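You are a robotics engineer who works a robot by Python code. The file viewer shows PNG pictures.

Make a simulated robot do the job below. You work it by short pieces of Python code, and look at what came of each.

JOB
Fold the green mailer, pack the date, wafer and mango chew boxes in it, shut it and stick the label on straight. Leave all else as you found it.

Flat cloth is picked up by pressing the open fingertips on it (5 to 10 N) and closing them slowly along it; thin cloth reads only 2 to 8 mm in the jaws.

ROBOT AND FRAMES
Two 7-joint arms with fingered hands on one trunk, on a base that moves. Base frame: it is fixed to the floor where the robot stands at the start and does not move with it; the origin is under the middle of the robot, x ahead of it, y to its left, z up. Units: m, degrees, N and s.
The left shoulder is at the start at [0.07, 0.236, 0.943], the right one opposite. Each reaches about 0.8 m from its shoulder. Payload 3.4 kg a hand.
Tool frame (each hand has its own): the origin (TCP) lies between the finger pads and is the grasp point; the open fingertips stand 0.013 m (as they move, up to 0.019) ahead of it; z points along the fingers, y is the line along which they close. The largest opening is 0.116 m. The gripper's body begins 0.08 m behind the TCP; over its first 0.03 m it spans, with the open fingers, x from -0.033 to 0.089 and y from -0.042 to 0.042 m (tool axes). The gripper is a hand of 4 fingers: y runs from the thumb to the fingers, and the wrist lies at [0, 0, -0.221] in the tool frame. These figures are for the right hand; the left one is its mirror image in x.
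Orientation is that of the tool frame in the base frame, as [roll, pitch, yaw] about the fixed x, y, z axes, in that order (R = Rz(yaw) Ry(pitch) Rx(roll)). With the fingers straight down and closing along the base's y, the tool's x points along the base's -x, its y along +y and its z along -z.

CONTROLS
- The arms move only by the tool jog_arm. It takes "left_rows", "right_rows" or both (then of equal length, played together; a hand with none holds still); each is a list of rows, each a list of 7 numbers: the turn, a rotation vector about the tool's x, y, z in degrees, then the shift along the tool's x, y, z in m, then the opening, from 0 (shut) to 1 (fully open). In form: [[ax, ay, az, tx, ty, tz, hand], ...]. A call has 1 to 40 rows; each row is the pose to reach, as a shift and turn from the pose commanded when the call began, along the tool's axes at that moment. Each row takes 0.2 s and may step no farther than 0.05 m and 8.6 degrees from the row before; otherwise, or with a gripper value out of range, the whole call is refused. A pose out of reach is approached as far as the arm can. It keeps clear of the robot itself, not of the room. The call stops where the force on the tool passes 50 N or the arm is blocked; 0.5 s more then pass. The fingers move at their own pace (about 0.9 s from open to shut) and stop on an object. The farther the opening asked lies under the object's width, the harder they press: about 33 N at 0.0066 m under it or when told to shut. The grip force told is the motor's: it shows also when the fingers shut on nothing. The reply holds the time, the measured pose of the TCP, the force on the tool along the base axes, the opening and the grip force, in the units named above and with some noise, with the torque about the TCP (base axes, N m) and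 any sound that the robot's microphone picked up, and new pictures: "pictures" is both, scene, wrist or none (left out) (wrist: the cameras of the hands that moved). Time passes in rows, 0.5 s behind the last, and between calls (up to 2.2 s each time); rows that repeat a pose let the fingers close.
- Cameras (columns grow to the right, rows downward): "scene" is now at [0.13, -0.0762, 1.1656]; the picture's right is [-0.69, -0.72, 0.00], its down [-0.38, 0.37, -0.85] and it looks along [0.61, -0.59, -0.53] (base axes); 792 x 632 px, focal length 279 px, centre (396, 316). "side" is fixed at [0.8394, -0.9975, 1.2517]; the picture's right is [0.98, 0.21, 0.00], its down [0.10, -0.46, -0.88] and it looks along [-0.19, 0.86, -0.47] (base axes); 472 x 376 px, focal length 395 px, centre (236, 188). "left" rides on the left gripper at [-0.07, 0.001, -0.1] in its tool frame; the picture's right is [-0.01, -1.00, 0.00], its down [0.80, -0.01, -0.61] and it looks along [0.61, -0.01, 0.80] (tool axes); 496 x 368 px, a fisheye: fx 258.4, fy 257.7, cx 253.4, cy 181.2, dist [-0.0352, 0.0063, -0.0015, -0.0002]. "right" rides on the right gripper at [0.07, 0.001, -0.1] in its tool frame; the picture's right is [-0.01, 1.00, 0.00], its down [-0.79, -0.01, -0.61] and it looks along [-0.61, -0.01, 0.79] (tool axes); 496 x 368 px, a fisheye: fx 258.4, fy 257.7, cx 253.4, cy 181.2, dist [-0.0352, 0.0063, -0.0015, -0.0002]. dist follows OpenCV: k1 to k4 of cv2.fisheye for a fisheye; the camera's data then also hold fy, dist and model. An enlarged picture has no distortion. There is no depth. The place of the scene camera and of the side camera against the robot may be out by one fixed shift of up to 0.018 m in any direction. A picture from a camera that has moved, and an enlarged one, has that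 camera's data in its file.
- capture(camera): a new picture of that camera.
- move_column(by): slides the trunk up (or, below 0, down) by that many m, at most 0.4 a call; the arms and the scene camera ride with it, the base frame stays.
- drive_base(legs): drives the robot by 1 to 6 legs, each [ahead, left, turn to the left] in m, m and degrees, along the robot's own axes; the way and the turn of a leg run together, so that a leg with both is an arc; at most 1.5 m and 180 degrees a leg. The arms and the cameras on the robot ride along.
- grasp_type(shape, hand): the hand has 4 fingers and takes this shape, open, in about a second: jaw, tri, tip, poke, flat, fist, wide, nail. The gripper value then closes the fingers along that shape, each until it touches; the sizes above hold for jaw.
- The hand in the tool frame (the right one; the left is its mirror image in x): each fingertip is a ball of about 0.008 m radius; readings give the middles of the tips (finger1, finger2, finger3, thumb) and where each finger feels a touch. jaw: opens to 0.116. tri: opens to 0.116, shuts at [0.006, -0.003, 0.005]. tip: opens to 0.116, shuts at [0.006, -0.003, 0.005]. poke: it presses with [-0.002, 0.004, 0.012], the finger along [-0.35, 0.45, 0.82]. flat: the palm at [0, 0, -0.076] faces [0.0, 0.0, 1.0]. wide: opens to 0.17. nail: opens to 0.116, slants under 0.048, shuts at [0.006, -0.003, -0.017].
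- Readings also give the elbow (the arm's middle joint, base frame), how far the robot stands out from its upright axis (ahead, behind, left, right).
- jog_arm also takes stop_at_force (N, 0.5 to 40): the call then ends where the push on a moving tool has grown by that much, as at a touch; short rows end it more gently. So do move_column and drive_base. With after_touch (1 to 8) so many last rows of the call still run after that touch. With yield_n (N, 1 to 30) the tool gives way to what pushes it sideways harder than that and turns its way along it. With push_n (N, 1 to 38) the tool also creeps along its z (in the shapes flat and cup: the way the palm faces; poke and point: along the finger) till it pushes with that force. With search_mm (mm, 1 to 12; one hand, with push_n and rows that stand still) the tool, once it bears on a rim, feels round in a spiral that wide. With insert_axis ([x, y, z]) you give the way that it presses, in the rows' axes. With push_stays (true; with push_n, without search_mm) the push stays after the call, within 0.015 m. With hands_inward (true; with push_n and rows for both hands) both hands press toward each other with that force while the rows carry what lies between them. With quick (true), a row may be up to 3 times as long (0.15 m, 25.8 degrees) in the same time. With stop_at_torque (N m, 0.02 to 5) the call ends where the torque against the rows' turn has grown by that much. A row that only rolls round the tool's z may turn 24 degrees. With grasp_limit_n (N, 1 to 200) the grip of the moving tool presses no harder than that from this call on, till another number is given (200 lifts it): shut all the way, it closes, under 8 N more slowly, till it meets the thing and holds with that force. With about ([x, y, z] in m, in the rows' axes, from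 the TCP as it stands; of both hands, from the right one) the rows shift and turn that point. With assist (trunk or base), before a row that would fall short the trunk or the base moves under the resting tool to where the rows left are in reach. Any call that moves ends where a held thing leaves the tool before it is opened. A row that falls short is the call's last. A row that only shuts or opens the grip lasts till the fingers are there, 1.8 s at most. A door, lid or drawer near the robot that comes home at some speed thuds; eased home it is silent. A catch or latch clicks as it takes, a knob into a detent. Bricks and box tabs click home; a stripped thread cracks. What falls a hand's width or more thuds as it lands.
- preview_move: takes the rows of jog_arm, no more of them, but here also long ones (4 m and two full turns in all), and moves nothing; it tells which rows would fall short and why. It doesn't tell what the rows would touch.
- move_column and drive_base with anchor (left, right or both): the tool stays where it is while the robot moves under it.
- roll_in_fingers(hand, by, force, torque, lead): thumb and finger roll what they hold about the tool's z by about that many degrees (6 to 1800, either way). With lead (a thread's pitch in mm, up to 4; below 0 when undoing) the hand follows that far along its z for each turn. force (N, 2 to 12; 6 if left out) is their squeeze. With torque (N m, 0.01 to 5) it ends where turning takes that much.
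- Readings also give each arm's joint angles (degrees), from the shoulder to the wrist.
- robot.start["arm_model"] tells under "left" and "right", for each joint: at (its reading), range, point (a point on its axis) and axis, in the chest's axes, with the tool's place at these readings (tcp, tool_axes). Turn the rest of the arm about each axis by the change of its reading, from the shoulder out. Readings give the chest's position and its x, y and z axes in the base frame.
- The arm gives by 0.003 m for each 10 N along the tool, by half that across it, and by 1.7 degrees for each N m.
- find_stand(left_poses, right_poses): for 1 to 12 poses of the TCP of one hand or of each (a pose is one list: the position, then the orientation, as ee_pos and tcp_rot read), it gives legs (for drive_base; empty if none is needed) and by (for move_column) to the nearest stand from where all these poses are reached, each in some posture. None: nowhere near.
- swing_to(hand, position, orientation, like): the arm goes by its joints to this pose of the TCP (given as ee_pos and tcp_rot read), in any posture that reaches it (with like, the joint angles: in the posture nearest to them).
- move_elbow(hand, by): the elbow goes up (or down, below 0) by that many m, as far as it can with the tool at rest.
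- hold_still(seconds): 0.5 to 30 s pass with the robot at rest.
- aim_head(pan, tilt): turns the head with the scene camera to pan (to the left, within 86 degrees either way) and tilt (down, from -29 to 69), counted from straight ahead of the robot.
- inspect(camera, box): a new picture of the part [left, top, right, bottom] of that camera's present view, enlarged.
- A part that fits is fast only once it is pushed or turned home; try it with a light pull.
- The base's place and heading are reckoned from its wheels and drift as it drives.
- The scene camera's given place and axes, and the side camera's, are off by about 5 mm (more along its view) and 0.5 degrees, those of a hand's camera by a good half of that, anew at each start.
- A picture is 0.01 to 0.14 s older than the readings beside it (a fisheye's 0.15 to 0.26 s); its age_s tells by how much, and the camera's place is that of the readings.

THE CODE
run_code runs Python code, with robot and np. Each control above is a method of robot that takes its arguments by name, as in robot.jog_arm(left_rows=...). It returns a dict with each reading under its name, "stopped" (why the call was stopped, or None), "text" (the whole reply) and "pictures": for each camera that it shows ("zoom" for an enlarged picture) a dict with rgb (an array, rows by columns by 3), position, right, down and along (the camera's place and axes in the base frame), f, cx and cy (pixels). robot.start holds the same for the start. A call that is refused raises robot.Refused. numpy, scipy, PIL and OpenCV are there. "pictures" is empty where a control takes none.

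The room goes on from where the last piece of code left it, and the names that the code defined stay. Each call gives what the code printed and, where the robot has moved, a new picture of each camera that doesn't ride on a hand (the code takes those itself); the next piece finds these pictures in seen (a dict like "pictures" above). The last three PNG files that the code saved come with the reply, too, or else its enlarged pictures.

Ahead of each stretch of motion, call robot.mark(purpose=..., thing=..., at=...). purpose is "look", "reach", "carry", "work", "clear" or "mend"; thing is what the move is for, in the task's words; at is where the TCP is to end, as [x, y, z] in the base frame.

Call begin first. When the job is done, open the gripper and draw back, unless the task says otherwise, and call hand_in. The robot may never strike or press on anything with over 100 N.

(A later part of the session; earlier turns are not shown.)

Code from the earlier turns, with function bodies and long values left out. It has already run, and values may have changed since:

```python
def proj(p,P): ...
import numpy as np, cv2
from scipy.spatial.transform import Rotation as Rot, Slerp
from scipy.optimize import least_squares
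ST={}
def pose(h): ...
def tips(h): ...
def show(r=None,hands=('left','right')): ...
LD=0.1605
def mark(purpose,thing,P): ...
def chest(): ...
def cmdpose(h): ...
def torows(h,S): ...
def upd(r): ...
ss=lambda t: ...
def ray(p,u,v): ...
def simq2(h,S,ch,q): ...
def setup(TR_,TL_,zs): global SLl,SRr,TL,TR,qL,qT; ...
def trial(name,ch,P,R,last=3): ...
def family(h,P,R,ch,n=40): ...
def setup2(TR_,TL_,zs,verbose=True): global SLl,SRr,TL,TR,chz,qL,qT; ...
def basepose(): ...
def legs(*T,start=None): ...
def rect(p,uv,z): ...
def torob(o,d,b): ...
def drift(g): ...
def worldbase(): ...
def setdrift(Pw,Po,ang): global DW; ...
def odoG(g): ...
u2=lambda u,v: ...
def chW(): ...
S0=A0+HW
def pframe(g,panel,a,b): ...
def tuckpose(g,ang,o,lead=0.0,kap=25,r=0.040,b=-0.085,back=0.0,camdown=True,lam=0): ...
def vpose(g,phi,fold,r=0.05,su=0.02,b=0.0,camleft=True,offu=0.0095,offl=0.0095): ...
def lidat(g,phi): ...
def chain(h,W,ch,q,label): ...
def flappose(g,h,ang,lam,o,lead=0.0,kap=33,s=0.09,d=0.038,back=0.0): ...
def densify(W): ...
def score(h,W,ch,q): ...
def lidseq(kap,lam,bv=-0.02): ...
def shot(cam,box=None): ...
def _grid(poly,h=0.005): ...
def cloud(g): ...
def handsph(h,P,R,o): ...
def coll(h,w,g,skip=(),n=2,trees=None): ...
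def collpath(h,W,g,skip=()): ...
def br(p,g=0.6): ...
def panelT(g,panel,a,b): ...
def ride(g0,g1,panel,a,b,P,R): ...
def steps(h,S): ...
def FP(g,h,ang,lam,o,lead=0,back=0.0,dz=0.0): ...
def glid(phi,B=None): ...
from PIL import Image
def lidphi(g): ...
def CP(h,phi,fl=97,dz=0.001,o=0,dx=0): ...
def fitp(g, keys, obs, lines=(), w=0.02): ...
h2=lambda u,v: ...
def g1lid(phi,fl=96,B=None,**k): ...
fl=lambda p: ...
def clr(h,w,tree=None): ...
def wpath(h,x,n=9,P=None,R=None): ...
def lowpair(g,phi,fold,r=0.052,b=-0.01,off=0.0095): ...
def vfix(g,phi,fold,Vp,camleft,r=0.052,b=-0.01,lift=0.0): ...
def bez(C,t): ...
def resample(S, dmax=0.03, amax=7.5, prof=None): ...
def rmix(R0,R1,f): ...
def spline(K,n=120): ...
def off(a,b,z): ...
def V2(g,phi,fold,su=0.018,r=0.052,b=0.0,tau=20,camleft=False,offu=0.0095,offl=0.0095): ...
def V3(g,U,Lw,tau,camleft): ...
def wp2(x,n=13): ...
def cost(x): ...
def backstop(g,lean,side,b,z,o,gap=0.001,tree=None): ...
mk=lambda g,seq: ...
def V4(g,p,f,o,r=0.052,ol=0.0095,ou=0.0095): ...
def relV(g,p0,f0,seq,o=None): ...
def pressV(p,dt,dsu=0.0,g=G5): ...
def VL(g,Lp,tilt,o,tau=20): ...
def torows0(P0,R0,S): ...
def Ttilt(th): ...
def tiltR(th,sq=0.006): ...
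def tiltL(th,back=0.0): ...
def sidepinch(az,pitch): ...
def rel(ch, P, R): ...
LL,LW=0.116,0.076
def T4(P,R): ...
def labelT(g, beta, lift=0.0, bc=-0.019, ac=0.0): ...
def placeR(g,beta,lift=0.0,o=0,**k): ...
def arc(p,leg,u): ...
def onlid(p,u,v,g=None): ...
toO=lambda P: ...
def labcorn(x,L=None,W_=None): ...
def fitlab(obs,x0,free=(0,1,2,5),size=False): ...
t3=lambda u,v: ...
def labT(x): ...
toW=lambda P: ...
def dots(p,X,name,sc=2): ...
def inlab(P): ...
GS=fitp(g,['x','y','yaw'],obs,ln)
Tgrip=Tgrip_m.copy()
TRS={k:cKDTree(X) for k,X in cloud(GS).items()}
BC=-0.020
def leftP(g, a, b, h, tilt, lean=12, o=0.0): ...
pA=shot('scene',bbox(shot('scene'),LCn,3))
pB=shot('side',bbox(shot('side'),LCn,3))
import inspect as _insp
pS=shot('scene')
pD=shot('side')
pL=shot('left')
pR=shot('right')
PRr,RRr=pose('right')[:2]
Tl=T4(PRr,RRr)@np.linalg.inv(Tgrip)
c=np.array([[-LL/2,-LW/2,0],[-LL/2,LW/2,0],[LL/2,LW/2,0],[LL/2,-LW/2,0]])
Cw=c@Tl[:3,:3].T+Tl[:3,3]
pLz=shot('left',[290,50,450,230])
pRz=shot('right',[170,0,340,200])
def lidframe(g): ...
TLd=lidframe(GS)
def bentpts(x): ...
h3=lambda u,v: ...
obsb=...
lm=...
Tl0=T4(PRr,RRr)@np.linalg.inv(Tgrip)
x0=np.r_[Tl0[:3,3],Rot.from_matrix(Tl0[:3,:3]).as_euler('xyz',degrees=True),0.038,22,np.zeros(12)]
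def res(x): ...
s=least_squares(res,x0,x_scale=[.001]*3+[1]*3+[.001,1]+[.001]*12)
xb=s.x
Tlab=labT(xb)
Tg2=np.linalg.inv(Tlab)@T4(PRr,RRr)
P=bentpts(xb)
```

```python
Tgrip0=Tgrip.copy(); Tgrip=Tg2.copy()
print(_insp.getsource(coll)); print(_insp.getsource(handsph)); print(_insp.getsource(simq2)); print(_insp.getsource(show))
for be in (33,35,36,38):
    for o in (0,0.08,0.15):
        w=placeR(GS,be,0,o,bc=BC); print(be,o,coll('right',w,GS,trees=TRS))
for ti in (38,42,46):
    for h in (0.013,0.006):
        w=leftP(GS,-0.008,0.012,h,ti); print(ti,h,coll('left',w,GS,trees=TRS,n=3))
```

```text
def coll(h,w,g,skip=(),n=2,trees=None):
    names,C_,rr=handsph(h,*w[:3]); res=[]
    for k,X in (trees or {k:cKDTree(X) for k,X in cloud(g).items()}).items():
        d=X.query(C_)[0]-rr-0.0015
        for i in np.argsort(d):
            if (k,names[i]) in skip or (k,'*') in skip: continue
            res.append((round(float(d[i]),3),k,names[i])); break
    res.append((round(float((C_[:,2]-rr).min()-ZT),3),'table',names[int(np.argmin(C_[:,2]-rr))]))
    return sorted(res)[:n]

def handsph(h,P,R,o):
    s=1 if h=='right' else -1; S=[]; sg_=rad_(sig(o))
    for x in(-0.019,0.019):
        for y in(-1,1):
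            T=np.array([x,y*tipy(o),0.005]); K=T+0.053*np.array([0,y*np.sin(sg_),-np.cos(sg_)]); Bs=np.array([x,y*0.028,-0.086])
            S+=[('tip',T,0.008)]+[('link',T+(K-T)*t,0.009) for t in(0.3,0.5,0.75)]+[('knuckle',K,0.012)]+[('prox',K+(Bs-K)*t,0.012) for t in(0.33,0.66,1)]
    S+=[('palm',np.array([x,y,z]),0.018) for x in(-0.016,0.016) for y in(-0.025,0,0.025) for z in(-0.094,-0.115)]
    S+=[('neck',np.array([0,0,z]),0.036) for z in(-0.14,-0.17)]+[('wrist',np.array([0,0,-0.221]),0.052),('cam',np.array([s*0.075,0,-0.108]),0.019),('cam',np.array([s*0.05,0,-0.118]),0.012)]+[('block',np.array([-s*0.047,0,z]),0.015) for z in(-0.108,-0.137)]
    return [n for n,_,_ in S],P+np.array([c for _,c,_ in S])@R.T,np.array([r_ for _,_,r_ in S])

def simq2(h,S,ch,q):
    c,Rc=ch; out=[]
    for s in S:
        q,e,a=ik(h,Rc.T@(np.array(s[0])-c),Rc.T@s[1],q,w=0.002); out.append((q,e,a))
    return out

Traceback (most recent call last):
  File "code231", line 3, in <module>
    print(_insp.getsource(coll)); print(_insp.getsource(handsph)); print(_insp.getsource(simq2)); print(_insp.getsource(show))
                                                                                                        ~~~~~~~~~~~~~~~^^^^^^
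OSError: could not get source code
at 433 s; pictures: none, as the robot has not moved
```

```python
for be in (33,35,36,38):
    for o in (0,0.08,0.15):
        w=placeR(GS,be,0,o,bc=BC); print(be,o,coll('right',w,GS,trees=TRS))
for ti in (38,42,46):
    for h in (0.013,0.006):
        w=leftP(GS,-0.008,0.012,h,ti); print(ti,h,coll('left',w,GS,trees=TRS,n=3))
def hh(wl,wr):
    nl,Cl,rl=handsph('left',*wl[:3]); nr,Cr,rr=handsph('right',*wr[:3])
    D=np.linalg.norm(Cl[:,None]-Cr[None],axis=2)-rl[:,None]-rr[None]; i,j=np.unravel_index(D.argmin(),D.shape); return round(float(D[i,j]),3),nl[i],nr[j]
print(hh(leftP(GS,-0.008,0.012,0.013,42),placeR(GS,36,0,0.15,bc=BC)))
tolid=lambda X:(np.atleast_2d(X)-TLd[:3,3])@TLd[:3,:3]
w=placeR(GS,36,0,0.0,bc=BC); n_,C_,r_=handsph('right',*w)
for a_,b_,c_ in zip(n_,tolid(C_),r_):
    if b_[2]-c_<0.02: print(a_,b_.round(3),c_)
print(ST.keys())
show()
```

```text
33 0 [(-0.003, 'F', 'knuckle'), (0.002, 'lid', 'knuckle')]
33 0.08 [(-0.004, 'F', 'knuckle'), (0.002, 'lid', 'knuckle')]
33 0.15 [(-0.004, 'F', 'knuckle'), (0.001, 'lid', 'knuckle')]
35 0 [(-0.001, 'F', 'knuckle'), (0.006, 'lid', 'knuckle')]
35 0.08 [(-0.001, 'F', 'knuckle'), (0.005, 'lid', 'knuckle')]
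35 0.15 [(-0.001, 'F', 'knuckle'), (0.005, 'lid', 'knuckle')]
36 0 [(0.0, 'F', 'knuckle'), (0.007, 'lid', 'knuckle')]
36 0.08 [(0.0, 'F', 'knuckle'), (0.007, 'lid', 'knuckle')]
36 0.15 [(0.0, 'F', 'knuckle'), (0.007, 'lid', 'knuckle')]
38 0 [(0.003, 'F', 'knuckle'), (0.01, 'lid', 'knuckle')]
38 0.08 [(0.003, 'F', 'knuckle'), (0.01, 'lid', 'knuckle')]
38 0.15 [(0.003, 'F', 'tip'), (0.009, 'lid', 'tip')]
38 0.013 [(0.005, 'lid', 'tip'), (0.044, 'tuck', 'knuckle'), (0.045, 'dL', 'knuckle')]
38 0.006 [(-0.002, 'lid', 'tip'), (0.042, 'dL', 'knuckle'), (0.042, 'tuck', 'knuckle')]
42 0.013 [(0.005, 'lid', 'tip'), (0.043, 'dL', 'knuckle'), (0.043, 'tuck', 'knuckle')]
42 0.006 [(-0.002, 'lid', 'tip'), (0.04, 'dL', 'prox'), (0.041, 'tuck', 'knuckle')]
46 0.013 [(0.003, 'lid', 'knuckle'), (0.041, 'dL', 'prox'), (0.042, 'iL', 'prox')]
46 0.006 [(-0.004, 'lid', 'knuckle'), (0.037, 'dL', 'prox'), (0.039, 'iL', 'prox')]
(0.01, 'link', 'tip')
tip [-0.086 -0.025  0.021] 0.008
link [-0.088 -0.041  0.019] 0.009
link [-0.089 -0.052  0.018] 0.009
link [-0.09  -0.065  0.017] 0.009
knuckle [-0.091 -0.078  0.015] 0.012
prox [-0.094 -0.088  0.029] 0.012
tip [-0.049 -0.029  0.025] 0.008
link [-0.05  -0.045  0.023] 0.009
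link [-0.051 -0.056  0.022] 0.009
link [-0.052 -0.069  0.021] 0.009
knuckle [-0.054 -0.082  0.019] 0.012
dict_keys(['stopped', 'clock', 'left_ee_pos', 'left_tcp_rot', 'left_ft_force', 'left_moment', 'left_opening', 'left_grip_force', 'left_shape', 'left_fingertips', 'left_joint angles', 'left_elbow', 'right_ee_pos', 'right_tcp_rot', 'right_ft_force', 'right_moment', 'right_opening', 'right_grip_force', 'right_shape', 'right_fingertips', 'right_joint angles', 'right_elbow', 'trunk travel left (down, up)', 'robot x, y, heading', 'stands out', 'chest position', 'chest axes', 'head pan, tilt', 'arm_model', 'last', "left joints allow a turn about the tool's z of", "right joints allow a turn about the tool's z of", 'left_still pressing with', 'right_still pressing with', 'stopped in row 9 (right hand)', 'heard', 'stopped in row 7 (right hand)', 'stopped in row 8 (right hand)', 'right_touch'])
t 433.2 stopped: None
L P [ 0.5159 -0.6814  0.9601] z [ 0.02 -0.62 -0.79] y [ 0.03  0.79 -0.62] F [-0.5  0.3 -0.2] op 0.0002 g 27.9 q [50, 36, -42, 86, -94, 83, -56] elb [ 0.25 -0.4   1.07]
R P [ 0.4274 -0.7927  0.9791] z [ 0.17  0.8  -0.58] y [ 0.01 -0.59 -0.81] F [ 0.3 -0.2  0.2] op 0.0 g 22.4 q [48, 49, -60, 116, -92, 48, -37] elb [ 0.2  -1.21  1.08]
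   | right_touch: [[0.0193, 0.0004, 0.0039], -, -, [0.0179, -0.0009, 0.0042]]
   | left joints allow a turn about the tool's z of: [110.0, -230.0]
   | right joints allow a turn about the tool's z of: [210.0, -130.0]
at 433 s; pictures: none, as the robot has not moved
```

```python
BETA=39
ea_,eb_,en_=TLd[:3,0],TLd[:3,1],TLd[:3,2]
def offs(w,a=0,b=0,h=0,o=None): return (w[0]+ea_*a+eb_*b+en_*h,w[1],w[2] if o is None else o)
Fin=placeR(GS,BETA,0,0,bc=BC)
P0,R0=cmdpose('right')[:2]
KR=[(P0,R0,0),offs(placeR(GS,38,0,0,bc=BC),0,0.009,0.032),offs(Fin,0,0.011,0.016),offs(Fin,0,0.0055,0.007),Fin]
SR=resample(spline(KR),0.007,3)
E_=BC+LW/2
PL0,RL0=cmdpose('left')[:2]
PreL=leftP(GS,0.0,E_+0.004,0.026,43)
KL=[(PL0,RL0,0),leftP(GS,0.008,E_+0.042,0.042,41),PreL]
n=len(SR)+1
dl=spline(KL); 
SR=SR+[Fin]
tt=np.linspace(0,1,n+1)[1:]; tt=tt**1.3
SL=[dl[int(round(t*(len(dl)-1)))] for t in tt]
def labpts(w,gam=15):
    T=T4(w[0],w[1])@np.linalg.inv(Tgrip); x=np.r_[T[:3,3],Rot.from_matrix(T[:3,:3]).as_euler('xyz',degrees=True),0.040,gam]; P=bentpts(x)
    return np.array([P(u,v) for u in np.linspace(-LL/2,LL/2,13) for v in np.linspace(-LW/2,LW/2,9)])
for wl,wr in zip(SL,SR):
    nl,Cl,rl=handsph('left',*wl); X=labpts(wr); d=(np.linalg.norm(Cl[:,None]-X[None],axis=2)-rl[:,None]).min()
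    print(tolid(X[-1]).round(4),tolid(X[8]).round(4),'L-lab',round(d,3),hh(wl,wr),coll('right',wr,GS,trees=TRS,n=1))
print([ (q.round(0),round(e,4)) for q,e,a in simq2('right',SR,chest(),np.array(ST['right_joint angles'],float))][-1])
print([ (q.round(0),round(e,4)) for q,e,a in simq2('left',SL,chest(),np.array(ST['left_joint angles'],float))][-1])
print(robot.preview_move(left_rows=torows('left',SL),right_rows=torows('right',SR))['text'])
```

```text
[[0.0562 0.0065 0.0283]] [[-0.0569  0.0188  0.0461]] L-lab 0.049 (0.082, 'knuckle', 'link') [(0.046, 'F', 'knuckle')]
[[0.0558 0.0103 0.0242]] [[-0.0574  0.0225  0.0407]] L-lab 0.043 (0.075, 'knuckle', 'link') [(0.041, 'F', 'knuckle')]
[[0.0555 0.0136 0.0193]] [[-0.0579  0.0257  0.035 ]] L-lab 0.038 (0.068, 'link', 'tip') [(0.037, 'F', 'knuckle')]
[[0.0553 0.016  0.0135]] [[-0.0581  0.0282  0.0289]] L-lab 0.034 (0.061, 'link', 'tip') [(0.031, 'F', 'knuckle')]
[[0.0553 0.0171 0.007 ]] [[-0.0581  0.0294  0.0223]] L-lab 0.032 (0.054, 'link', 'tip') [(0.026, 'F', 'knuckle')]
[[0.0554 0.0165 0.0005]] [[-0.058   0.0289  0.0158]] L-lab 0.03 (0.048, 'link', 'tip') [(0.02, 'F', 'knuckle')]
[[ 0.0554  0.0135 -0.0051]] [[-0.058   0.0259  0.0102]] L-lab 0.028 (0.043, 'tip', 'tip') [(0.014, 'F', 'knuckle')]
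[[ 0.0554  0.0095 -0.01  ]] [[-0.058   0.0219  0.0052]] L-lab 0.026 (0.038, 'tip', 'tip') [(0.01, 'F', 'knuckle')]
[[ 0.0554  0.0056 -0.0151]] [[-0.058   0.018   0.0002]] L-lab 0.024 (0.033, 'tip', 'tip') [(0.005, 'F', 'knuckle')]
[[ 0.0554  0.0056 -0.0151]] [[-0.058   0.018   0.0002]] L-lab 0.015 (0.025, 'tip', 'tip') [(0.005, 'F', 'knuckle')]
(array([ 46.,  46., -64., 112., -98.,  45., -38.]), np.float64(0.0))
(array([ 45.,  31., -45.,  88., -96.,  76., -54.]), np.float64(0.0))
every row is in reach
left fingertips at the last pose, as now bent (base frame): [[0.678, -0.599, 0.929], [0.641, -0.608, 0.928], [0.642, -0.614, 0.934], [0.679, -0.605, 0.936]]
right fingertips at the last pose, as now bent (base frame): [[0.623, -0.661, 0.927], [0.585, -0.666, 0.922], [0.583, -0.66, 0.929], [0.62, -0.656, 0.935]]
at 433 s; pictures: scene, side
```

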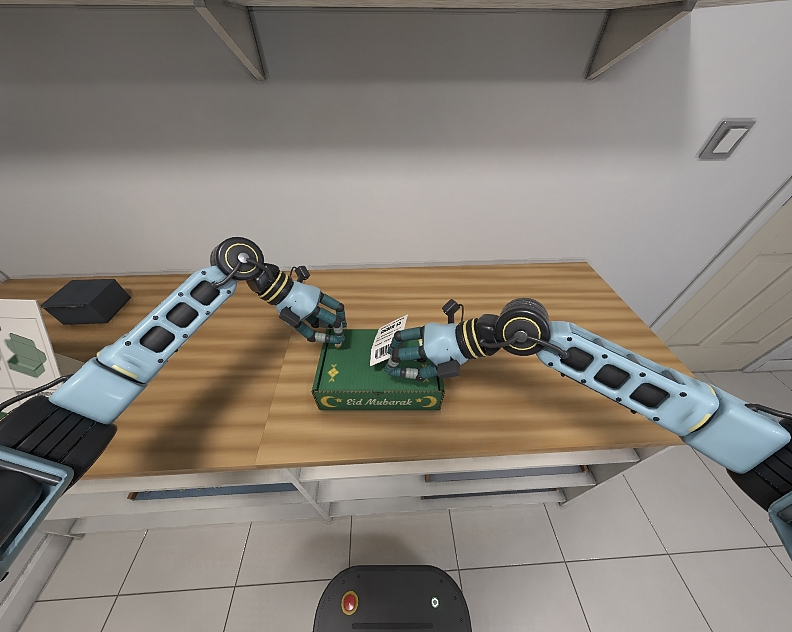

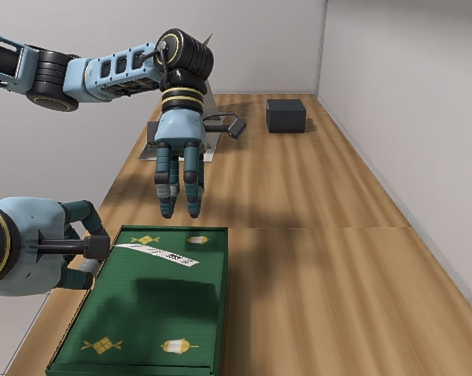

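```python
KR=[(P0,R0,0),offs(placeR(GS,38,0,0,bc=BC),0,0.0105,0.032),offs(Fin,0,0.0128,0.016),offs(Fin,0,0.006,0.007),Fin]
SR=resample(spline(KR),0.007,3)+[Fin]
n=len(SR); tt=np.linspace(0,1,n+1)[1:]; tt=np.clip(tt/ (1-1/n),0,1); SL=[dl[int(round(t*(len(dl)-1)))] for t in tt]
mark('carry','label',Fin[0])
r=upd(robot.jog_arm(left_rows=torows('left',SL),right_rows=torows('right',SR))); show(r)
pA=shot('scene',[345,305,425,385]); pB=shot('side',[70,230,250,360]); pLz=shot('left',[200,30,440,260])
Image.fromarray(pA['rgb']).resize((pA['rgb'].shape[1]*2,pA['rgb'].shape[0]*2),Image.LANCZOS).save('a.png')
Image.fromarray(pB['rgb']).resize((pB['rgb'].shape[1]*2,pB['rgb'].shape[0]*2),Image.LANCZOS).save('b.png')
Image.fromarray(pLz['rgb']).resize((pLz['rgb'].shape[1]*2,pLz['rgb'].shape[0]*2),Image.LANCZOS).save('c.png')
X=labpts(pose('right'),0); print(2*proj(pA,X[[0,8,-1,-9]]).round(1)); print(2*proj(pB,X[[0,8,-1,-9]]).round(1)); print(2*proj(pLz,X[[0,8,-1,-9]]).round(1))
```

```text
t 435.4 stopped: None
L P [ 0.4956 -0.7423  0.9358] z [ 0.01 -0.68 -0.73] y [ 0.03  0.73 -0.68] F [ 0.3  0.3 -0.4] op 0.0002 g 27.8 q [45, 31, -45, 89, -96, 75, -54] elb [ 0.24 -0.42  1.04]
R P [ 0.427  -0.7898  0.9299] z [ 0.17  0.76 -0.62] y [ 0.04 -0.64 -0.77] F [-0.1  0.8 -0.2] op 0.0 g 21.7 q [47, 47, -65, 112, -98, 45, -39] elb [ 0.2  -1.2   1.07]
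   | right_touch: [[0.019, -0.0005, 0.003], -, -, [0.0186, -0.0005, 0.0034]]
   | left joints allow a turn about the tool's z of: [110.0, -230.0]
   | right joints allow a turn about the tool's z of: [210.0, -130.0]
[[1034.   998.2]
 [ 570.  1204.2]
 [ 614.   502.4]
 [1020.2  283.6]]
[[126.2 278.6]
 [247.8 271.2]
 [708.2 272.2]
 [663.  279.8]]
[[402.  753.8]
 [ 93.4 769.6]
 [ 35.4 199.2]
 [542.2 194.4]]
at 435 s; pictures: scene, side, a.png, b.png, c.png
```

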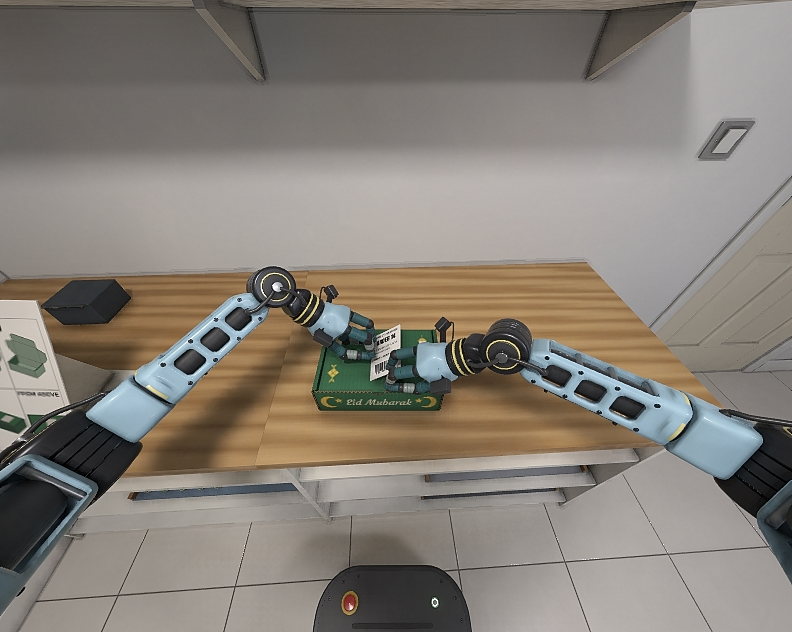

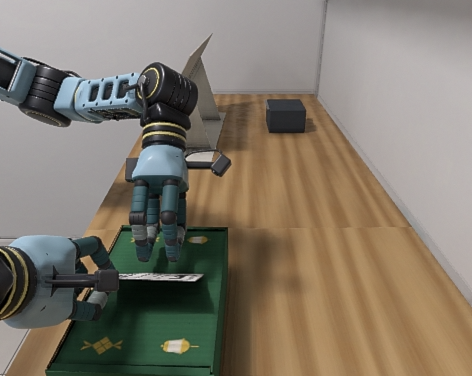

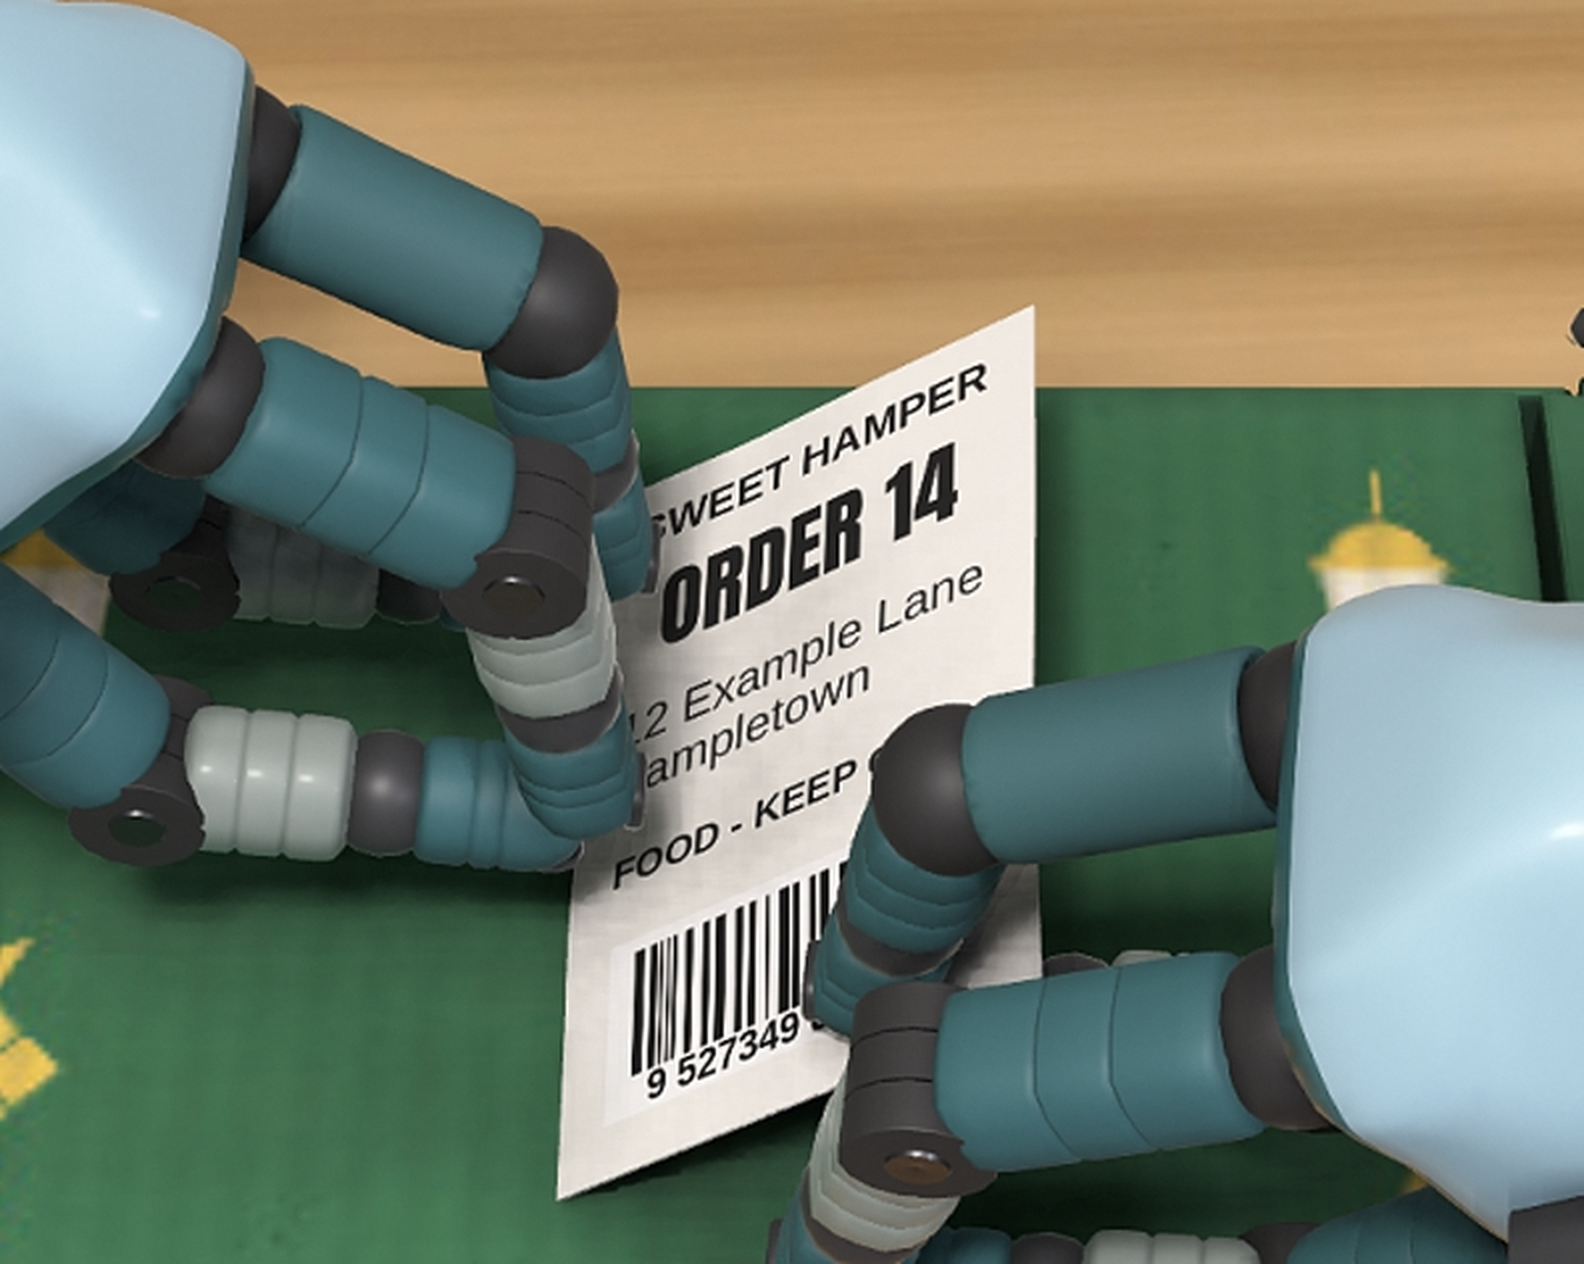

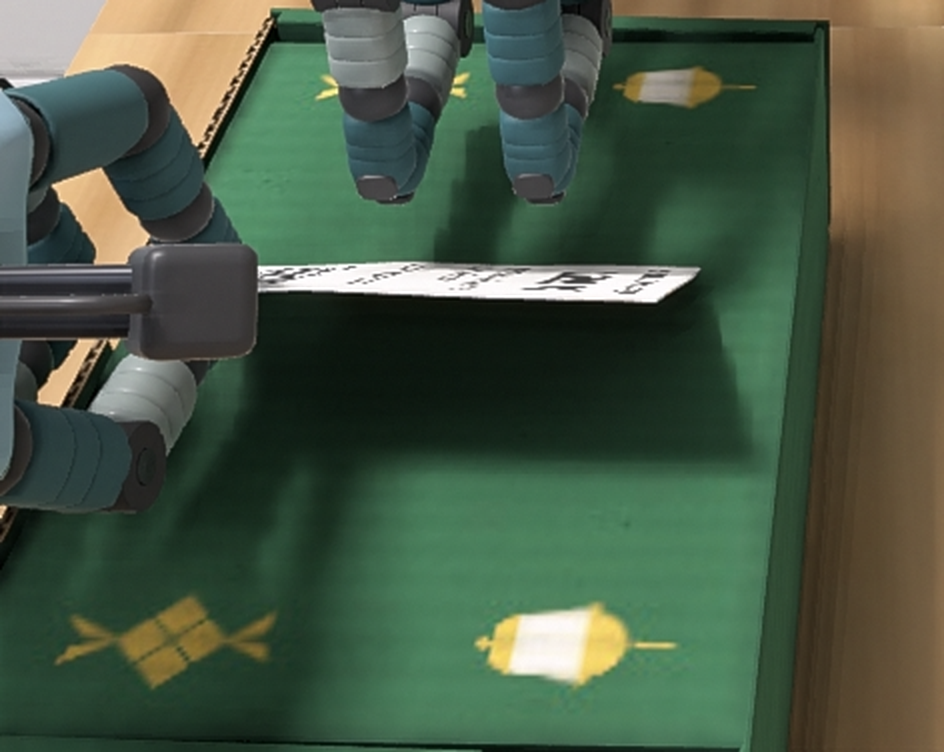

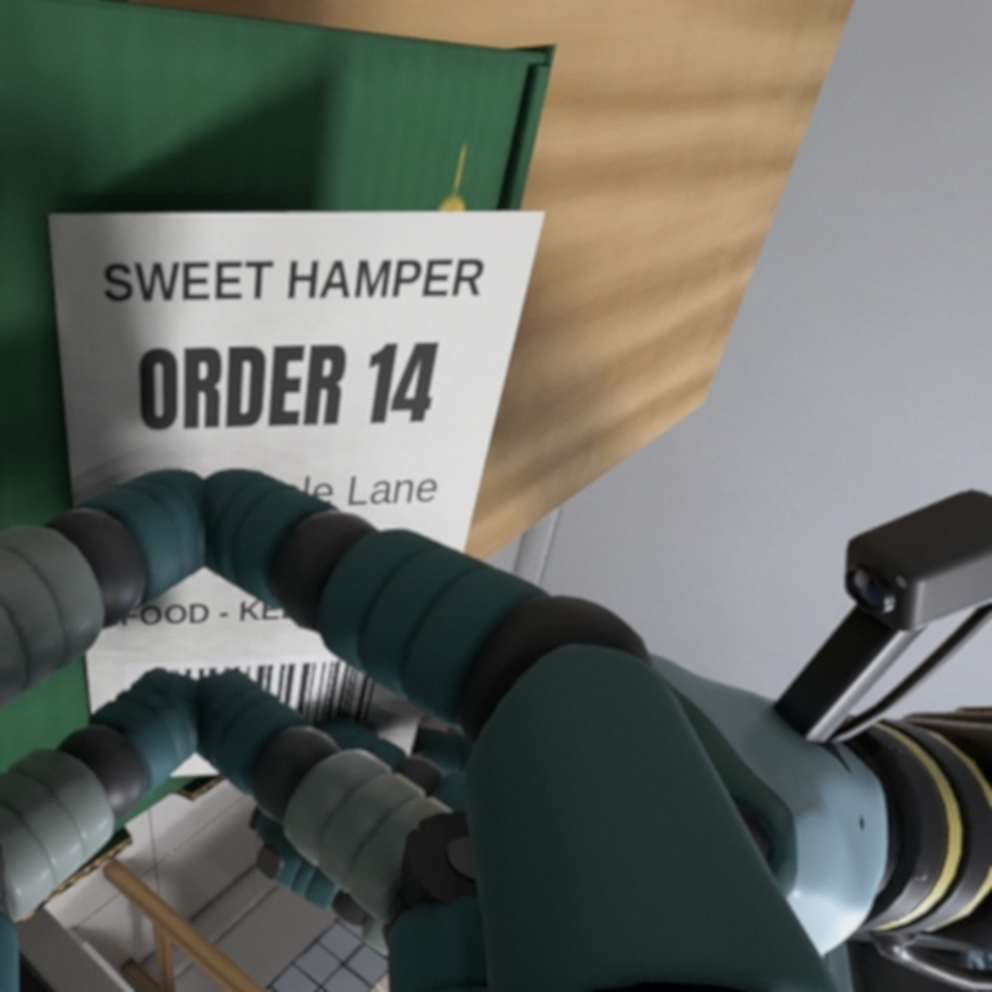

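```python
obsb=[(pA,0,(-LL/2,LW/2),h2(557,1199),1),(pA,0,(LL/2,-LW/2),h2(1034,305),1),
      (pB,1,(LL/2,-LW/2),h2(657,303),1),(pB,1,(LL/2,LW/2),h2(701,268),1),
      (pLz,2,(LL/2,LW/2),h2(49,213),1),(pLz,2,(LL/2,-LW/2),h2(545,211),1)]
lm=[(pB,1,(-0.0385,-0.0957),h2(172,640)),(pB,1,(0.025,-0.0957),h2(476,643)),(pB,1,(0.025,0.0957),h2(613,88))]
PRr,RRr=pose('right')[:2]; Tl0=T4(PRr,RRr)@np.linalg.inv(Tgrip)
x0=np.r_[Tl0[:3,3],Rot.from_matrix(Tl0[:3,:3]).as_euler('xyz',degrees=True),0.04,2,np.zeros(12)]
dprev=xb[8:].copy(); 
def res2(x): return np.r_[res(x),(x[6]-0.04)/0.001,(x[8+6:8+9]-dprev[6:9])/0.0015]
s=least_squares(res2,x0,x_scale=[.001]*3+[1]*3+[.001,1]+[.001]*12)
xc=s.x; print(xc[:8].round(4)); print(xc[8:].reshape(4,3).round(4)); print(s.fun.round(1))
Tlab=labT(xc); print(Rot.from_matrix((np.linalg.inv(TLd)@Tlab)[:3,:3]).as_euler('xyz',degrees=True))
P=bentpts(xc)
for u,v in [(-LL/2,LW/2),(-LL/2+xc[6],LW/2),(LL/2,LW/2),(LL/2,-LW/2),(-LL/2,-LW/2)]:
    print(tolid(P(u,v)).round(4))
print('scene on lid',onlid(pA,*h2(557,1199))[1].round(4),onlid(pA,*h2(572,880))[1].round(4), 'back edge',onlid(pA,*h2(660,387))[1].round(4),onlid(pA,*h2(1500,388))[1].round(4))
print('side on lid',onlid(pB,*h2(701,268))[1].round(4),onlid(pB,*h2(400,263))[1].round(4),[onlid(pB,*uv)[1].round(4) for _,_,_,uv in lm])
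print(tolid(tips('left')).round(4) if not isinstance(tips('left'),dict) else tips('left'))
```

```text
[  0.4955  -0.7709   0.9285 -35.4855 -10.6681   5.3736   0.04    15.6868]
[[ 0.0003  0.0003  0.0003]
 [ 0.002  -0.002   0.0034]
 [ 0.0019  0.001  -0.0032]
 [ 0.      0.      0.    ]]
[-0.  -0.  -0.1 -0.1 -1.4 -0.1  1.1  0.2  0.1  0.9 -0.1 -0.9 -1.  -0.4  0.  -0.2  1.6  0.5  0.3  0.3  0.3  0.4 -0.4  0.7  0.5  0.2 -0.8  0.   0.   0.   0.4 -0.   0.2 -0.2  0.1]
[-35.2936  -8.8781   6.0147]
[[-0.0568  0.018  -0.0002]]
[[-0.0175  0.0222  0.0059]]
[[0.0582 0.0182 0.0007]]
[[ 0.058  -0.0442  0.0441]]
[[-0.057  -0.0444  0.0432]]
scene on lid [-0.0574  0.0177] [-0.0085  0.0186] back edge [0.0798 0.0106] [ 0.0799 -0.1155]
side on lid [0.0562 0.0172] [-0.0199  0.0187] [array([-0.0382, -0.0969]), array([ 0.0239, -0.0967]), array([0.0224, 0.0937])]
[[ 0.019   0.0211  0.0322]
 [-0.0195  0.0216  0.0322]
 [-0.019   0.0147  0.0385]
 [ 0.0189  0.0156  0.0386]]
at 435 s; pictures: none, as the robot has not moved
```

```python
wl=(*cmdpose('left')[:2],0)
SL=[offs(wl,0,-0.0035,-0.003),offs(wl,0,-0.0068,-0.0065),offs(wl,0,-0.0088,-0.010)]+[offs(wl,0,-0.0093,-h) for h in (0.0125,0.0143,0.0158,0.0172,0.0186,0.020,0.0212)]
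mark('work','label',SL[-2][0])
r=upd(robot.jog_arm(left_rows=torows('left',SL),stop_at_force=1.8)); show(r)
print(tolid(tips('left')).round(4))
pA=shot('scene',[345,305,425,385]); pB=shot('side',[70,230,250,360]); pLz=shot('left',[200,30,440,260])
Image.fromarray(pA['rgb']).resize((pA['rgb'].shape[1]*2,pA['rgb'].shape[0]*2),Image.LANCZOS).save('a.png')
Image.fromarray(pB['rgb']).resize((pB['rgb'].shape[1]*2,pB['rgb'].shape[0]*2),Image.LANCZOS).save('b.png')
Image.fromarray(pLz['rgb']).resize((pLz['rgb'].shape[1]*2,pLz['rgb'].shape[0]*2),Image.LANCZOS).save('c.png')
```

```text
t 438.1 stopped: stopped in row 10 (left hand): the force on the tool changed by as much as was asked; the commanded pose now lies on the row's line, as far along as the tool got
L P [ 0.4972 -0.7523  0.9141] z [ 0.01 -0.68 -0.73] y [ 0.04  0.73 -0.68] F [-0.2 -0.3 -0.7] op 0.0002 g 27.8 q [44, 30, -46, 87, -97, 73, -55] elb [ 0.24 -0.43  1.04]
R P [ 0.4268 -0.7895  0.9301] z [ 0.17  0.76 -0.62] y [ 0.04 -0.64 -0.77] F [-0.1  0.  -0.3] op 0.0 g 22.4 q [47, 47, -65, 112, -98, 45, -39] elb [ 0.2  -1.2   1.07]
   | right_touch: [[0.0188, 0.0005, 0.0031], -, -, [0.0181, -0.0007, 0.0041]]
   | left joints allow a turn about the tool's z of: [110.0, -230.0]
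   | stopped in row 10 (left hand): the force on the tool changed by as much as was asked; the commanded pose now lies on the row's line, as far along as the tool got
[[ 0.02    0.0111  0.0105]
 [-0.0185  0.0117  0.0105]
 [-0.018   0.0048  0.0167]
 [ 0.0199  0.0056  0.0168]]
at 438 s; pictures: scene, side, a.png, b.png, c.png
```

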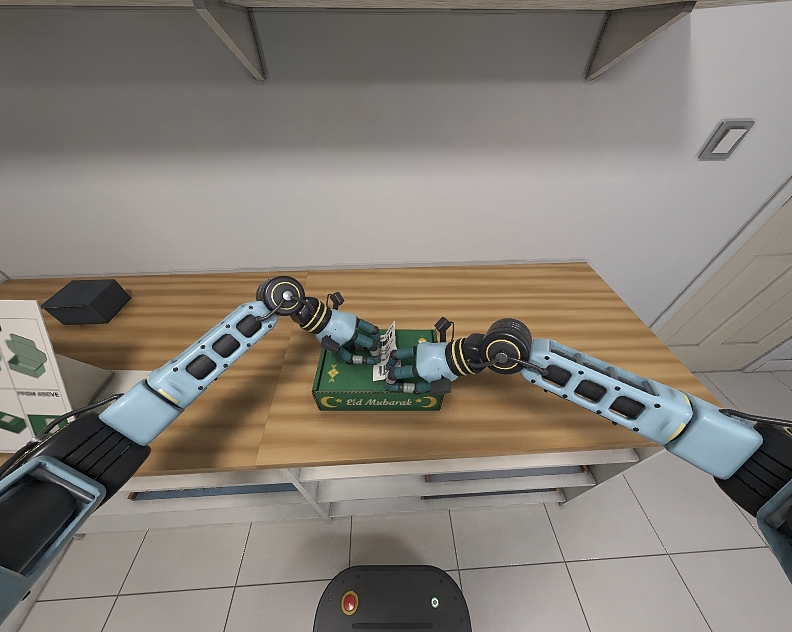

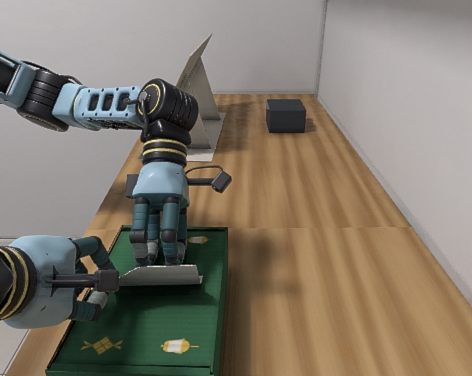

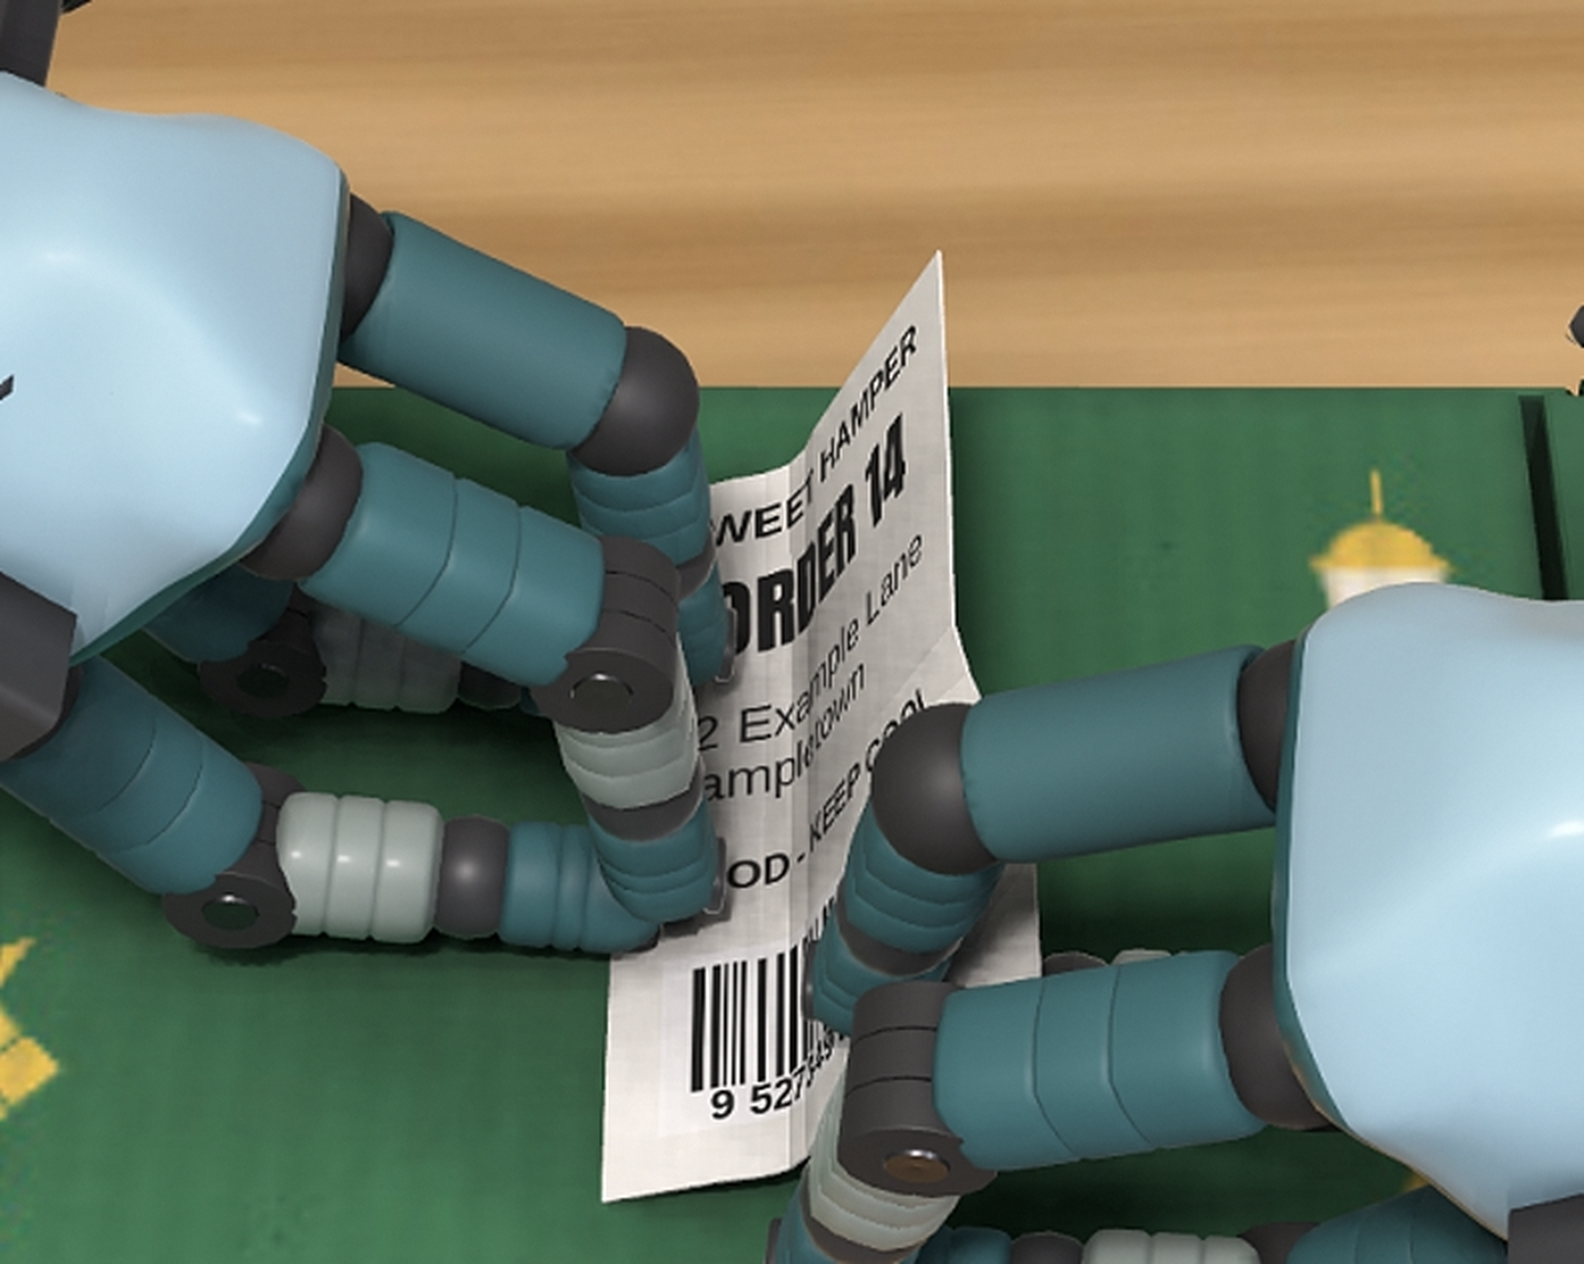

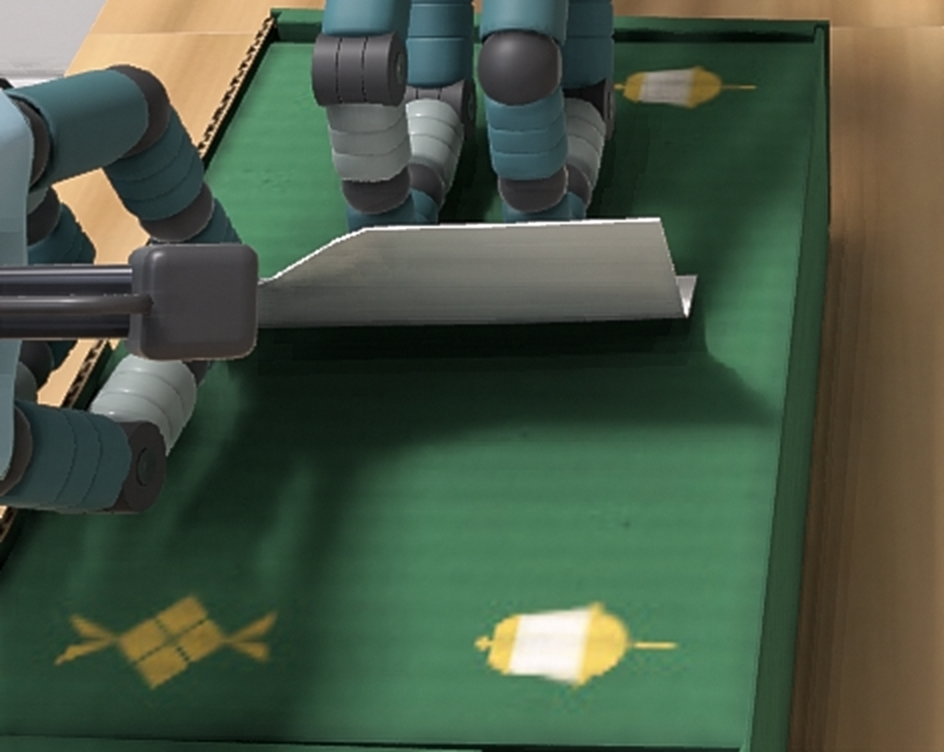

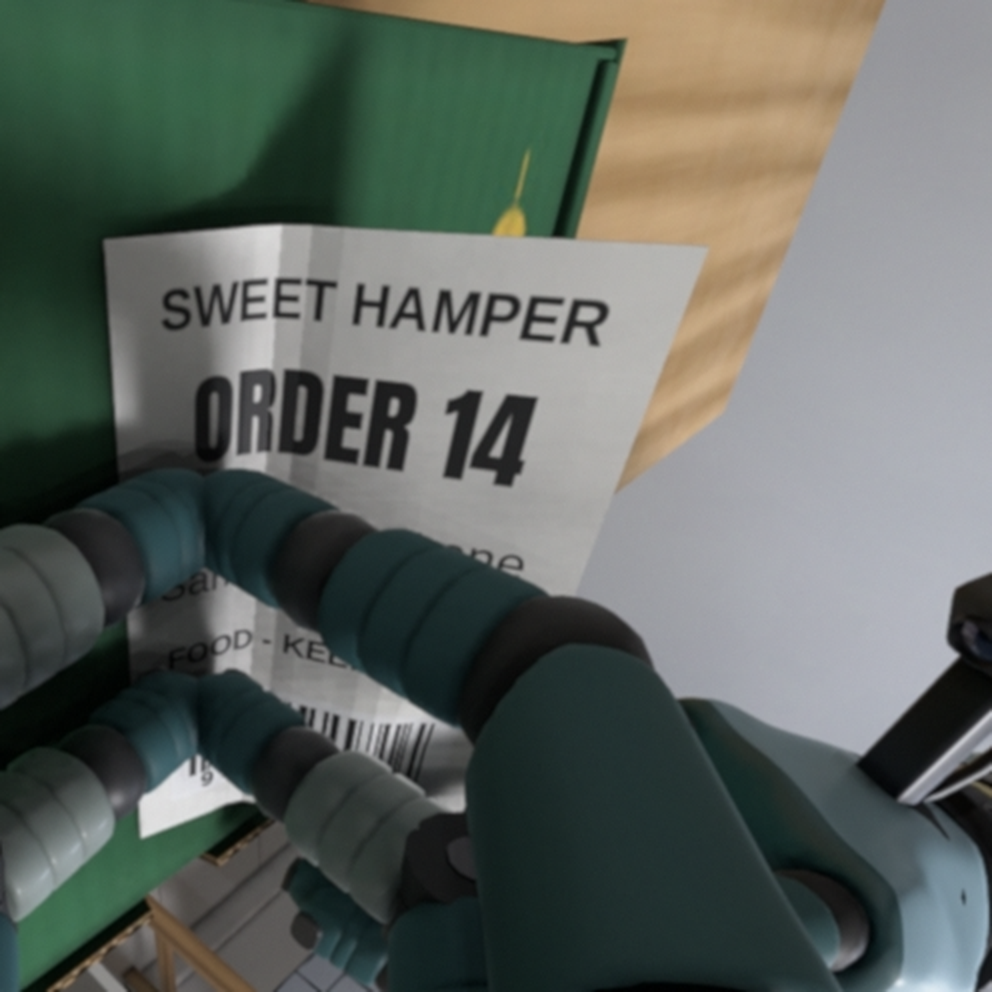

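```python
print('scene on lid',onlid(pA,*h2(602,1201))[1].round(4),onlid(pA,*h2(610,958))[1].round(4))
dcB=xc[8:].reshape(4,3)[1]; dcL=xc[8:].reshape(4,3)[2]
def shiftp(p,d): p=dict(p); p['position']=np.array(p['position'])+d; return p
pBc=shiftp(pB,dcB); pLc=shiftp(pLz,dcL)
def tri(obs):
    A=np.zeros((3,3)); b=np.zeros(3); rs=[]
    for p,uv in obs:
        o,d=ray(p,*uv); d=d/np.linalg.norm(d); M=np.eye(3)-np.outer(d,d); A+=M; b+=M@o; rs.append((o,M))
    X=np.linalg.solve(A,b); return tolid(X)[0].round(4),[round(float(np.linalg.norm(M@(X-o))),4) for o,M in rs]
print('tail-left',tri([(pBc,h2(697,276)),(pLc,h2(103,239))]))
print('front-left',tri([(pA,h2(602,1201)),(pLc,h2(141,838))]))
print('tail bend',tri([(pA,h2(787,466)),(pBc,h2(689,317)),(pLc,h2(281,224))]))
print('tail-right',tri([(pA,h2(940,251)),(pBc,h2(660,219)),(pLc,h2(709,247))]))
print(tolid(tips('right')).round(4))
print(r['text'])
```

```text
scene on lid [-0.0577  0.012 ] [-0.021   0.0129]
tail-left (array([0.0573, 0.0148, 0.0011]), [0.0001, 0.0001])
front-left (array([-0.0577,  0.0121, -0.0001]), [0.0, 0.0])
tail bend (array([ 0.0581, -0.0091,  0.0088]), [0.0006, 0.0006, 0.0004])
tail-right (array([ 0.0579, -0.0307,  0.0551]), [0.0006, 0.0007, 0.0002])
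[[-0.0486 -0.0282  0.0314]
 [-0.0872 -0.0246  0.0258]
 [-0.0863 -0.0178  0.0346]
 [-0.0504 -0.0221  0.0388]]
clock: 438.1
left_ee_pos: [0.6628, -0.6114, 0.9141]
left_tcp_rot: [-137.1, 2.0, -167.1]
left_ft_force: [-0.1, -0.3, -0.7]
left_moment: [0.03, 0.04, -0.01]
left_opening: 0.0002
left_grip_force: 27.8
left_shape: jaw
left_fingertips: [[-0.0189, 0.0036, 0.0043], [0.0196, 0.0038, 0.0039], [0.019, -0.0055, 0.0041], [-0.0189, -0.0048, 0.0034]]
left_joint angles: [44.0, 29.8, -46.0, 87.1, -97.1, 73.3, -55.1]
left_elbow: [0.3368, -0.361, 1.0375]
right_ee_pos: [0.6034, -0.6644, 0.9301]
right_tcp_rot: [-129.0, -8.0, 7.6]
right_ft_force: [-0.1, 0.0, -0.3]
right_moment: [0.0, -0.04, -0.03]
right_opening: 0.0
right_grip_force: 22.4
right_shape: jaw
right_fingertips: [[0.0194, 0.0036, 0.0033], [-0.0198, 0.0048, 0.0041], [-0.0186, -0.0063, 0.0039], [0.0178, -0.006, 0.003]]
right_touch: [[0.0188, 0.0005, 0.0031], -, -, [0.0181, -0.0007, 0.0041]]
right_joint angles: [46.7, 46.7, -65.0, 112.3, -97.8, 44.8, -38.6]
right_elbow: [0.4841, -1.1182, 1.0701]
left joints allow a turn about the tool's z of: [110.0, -230.0]
trunk travel left (down, up): [-0.709, 0.231]
robot x, y, heading: [0.168, -0.7668, 13.0]
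stands out: [0.609, 0.263, 0.431, 0.489]
chest position: [0.1705, -0.7634, 1.2014]
chest axes: [[0.9736, 0.2284, -0.0028], [-0.2284, 0.9736, 0.0001], [0.0027, 0.0005, 1.0]]
head pan, tilt: [0.0, 45.1]
stopped in row 10 (left hand): the force on the tool changed by as much as was asked; the commanded pose now lies on the row's line, as far along as the tool got
at 438 s; pictures: none, as the robot has not moved
```

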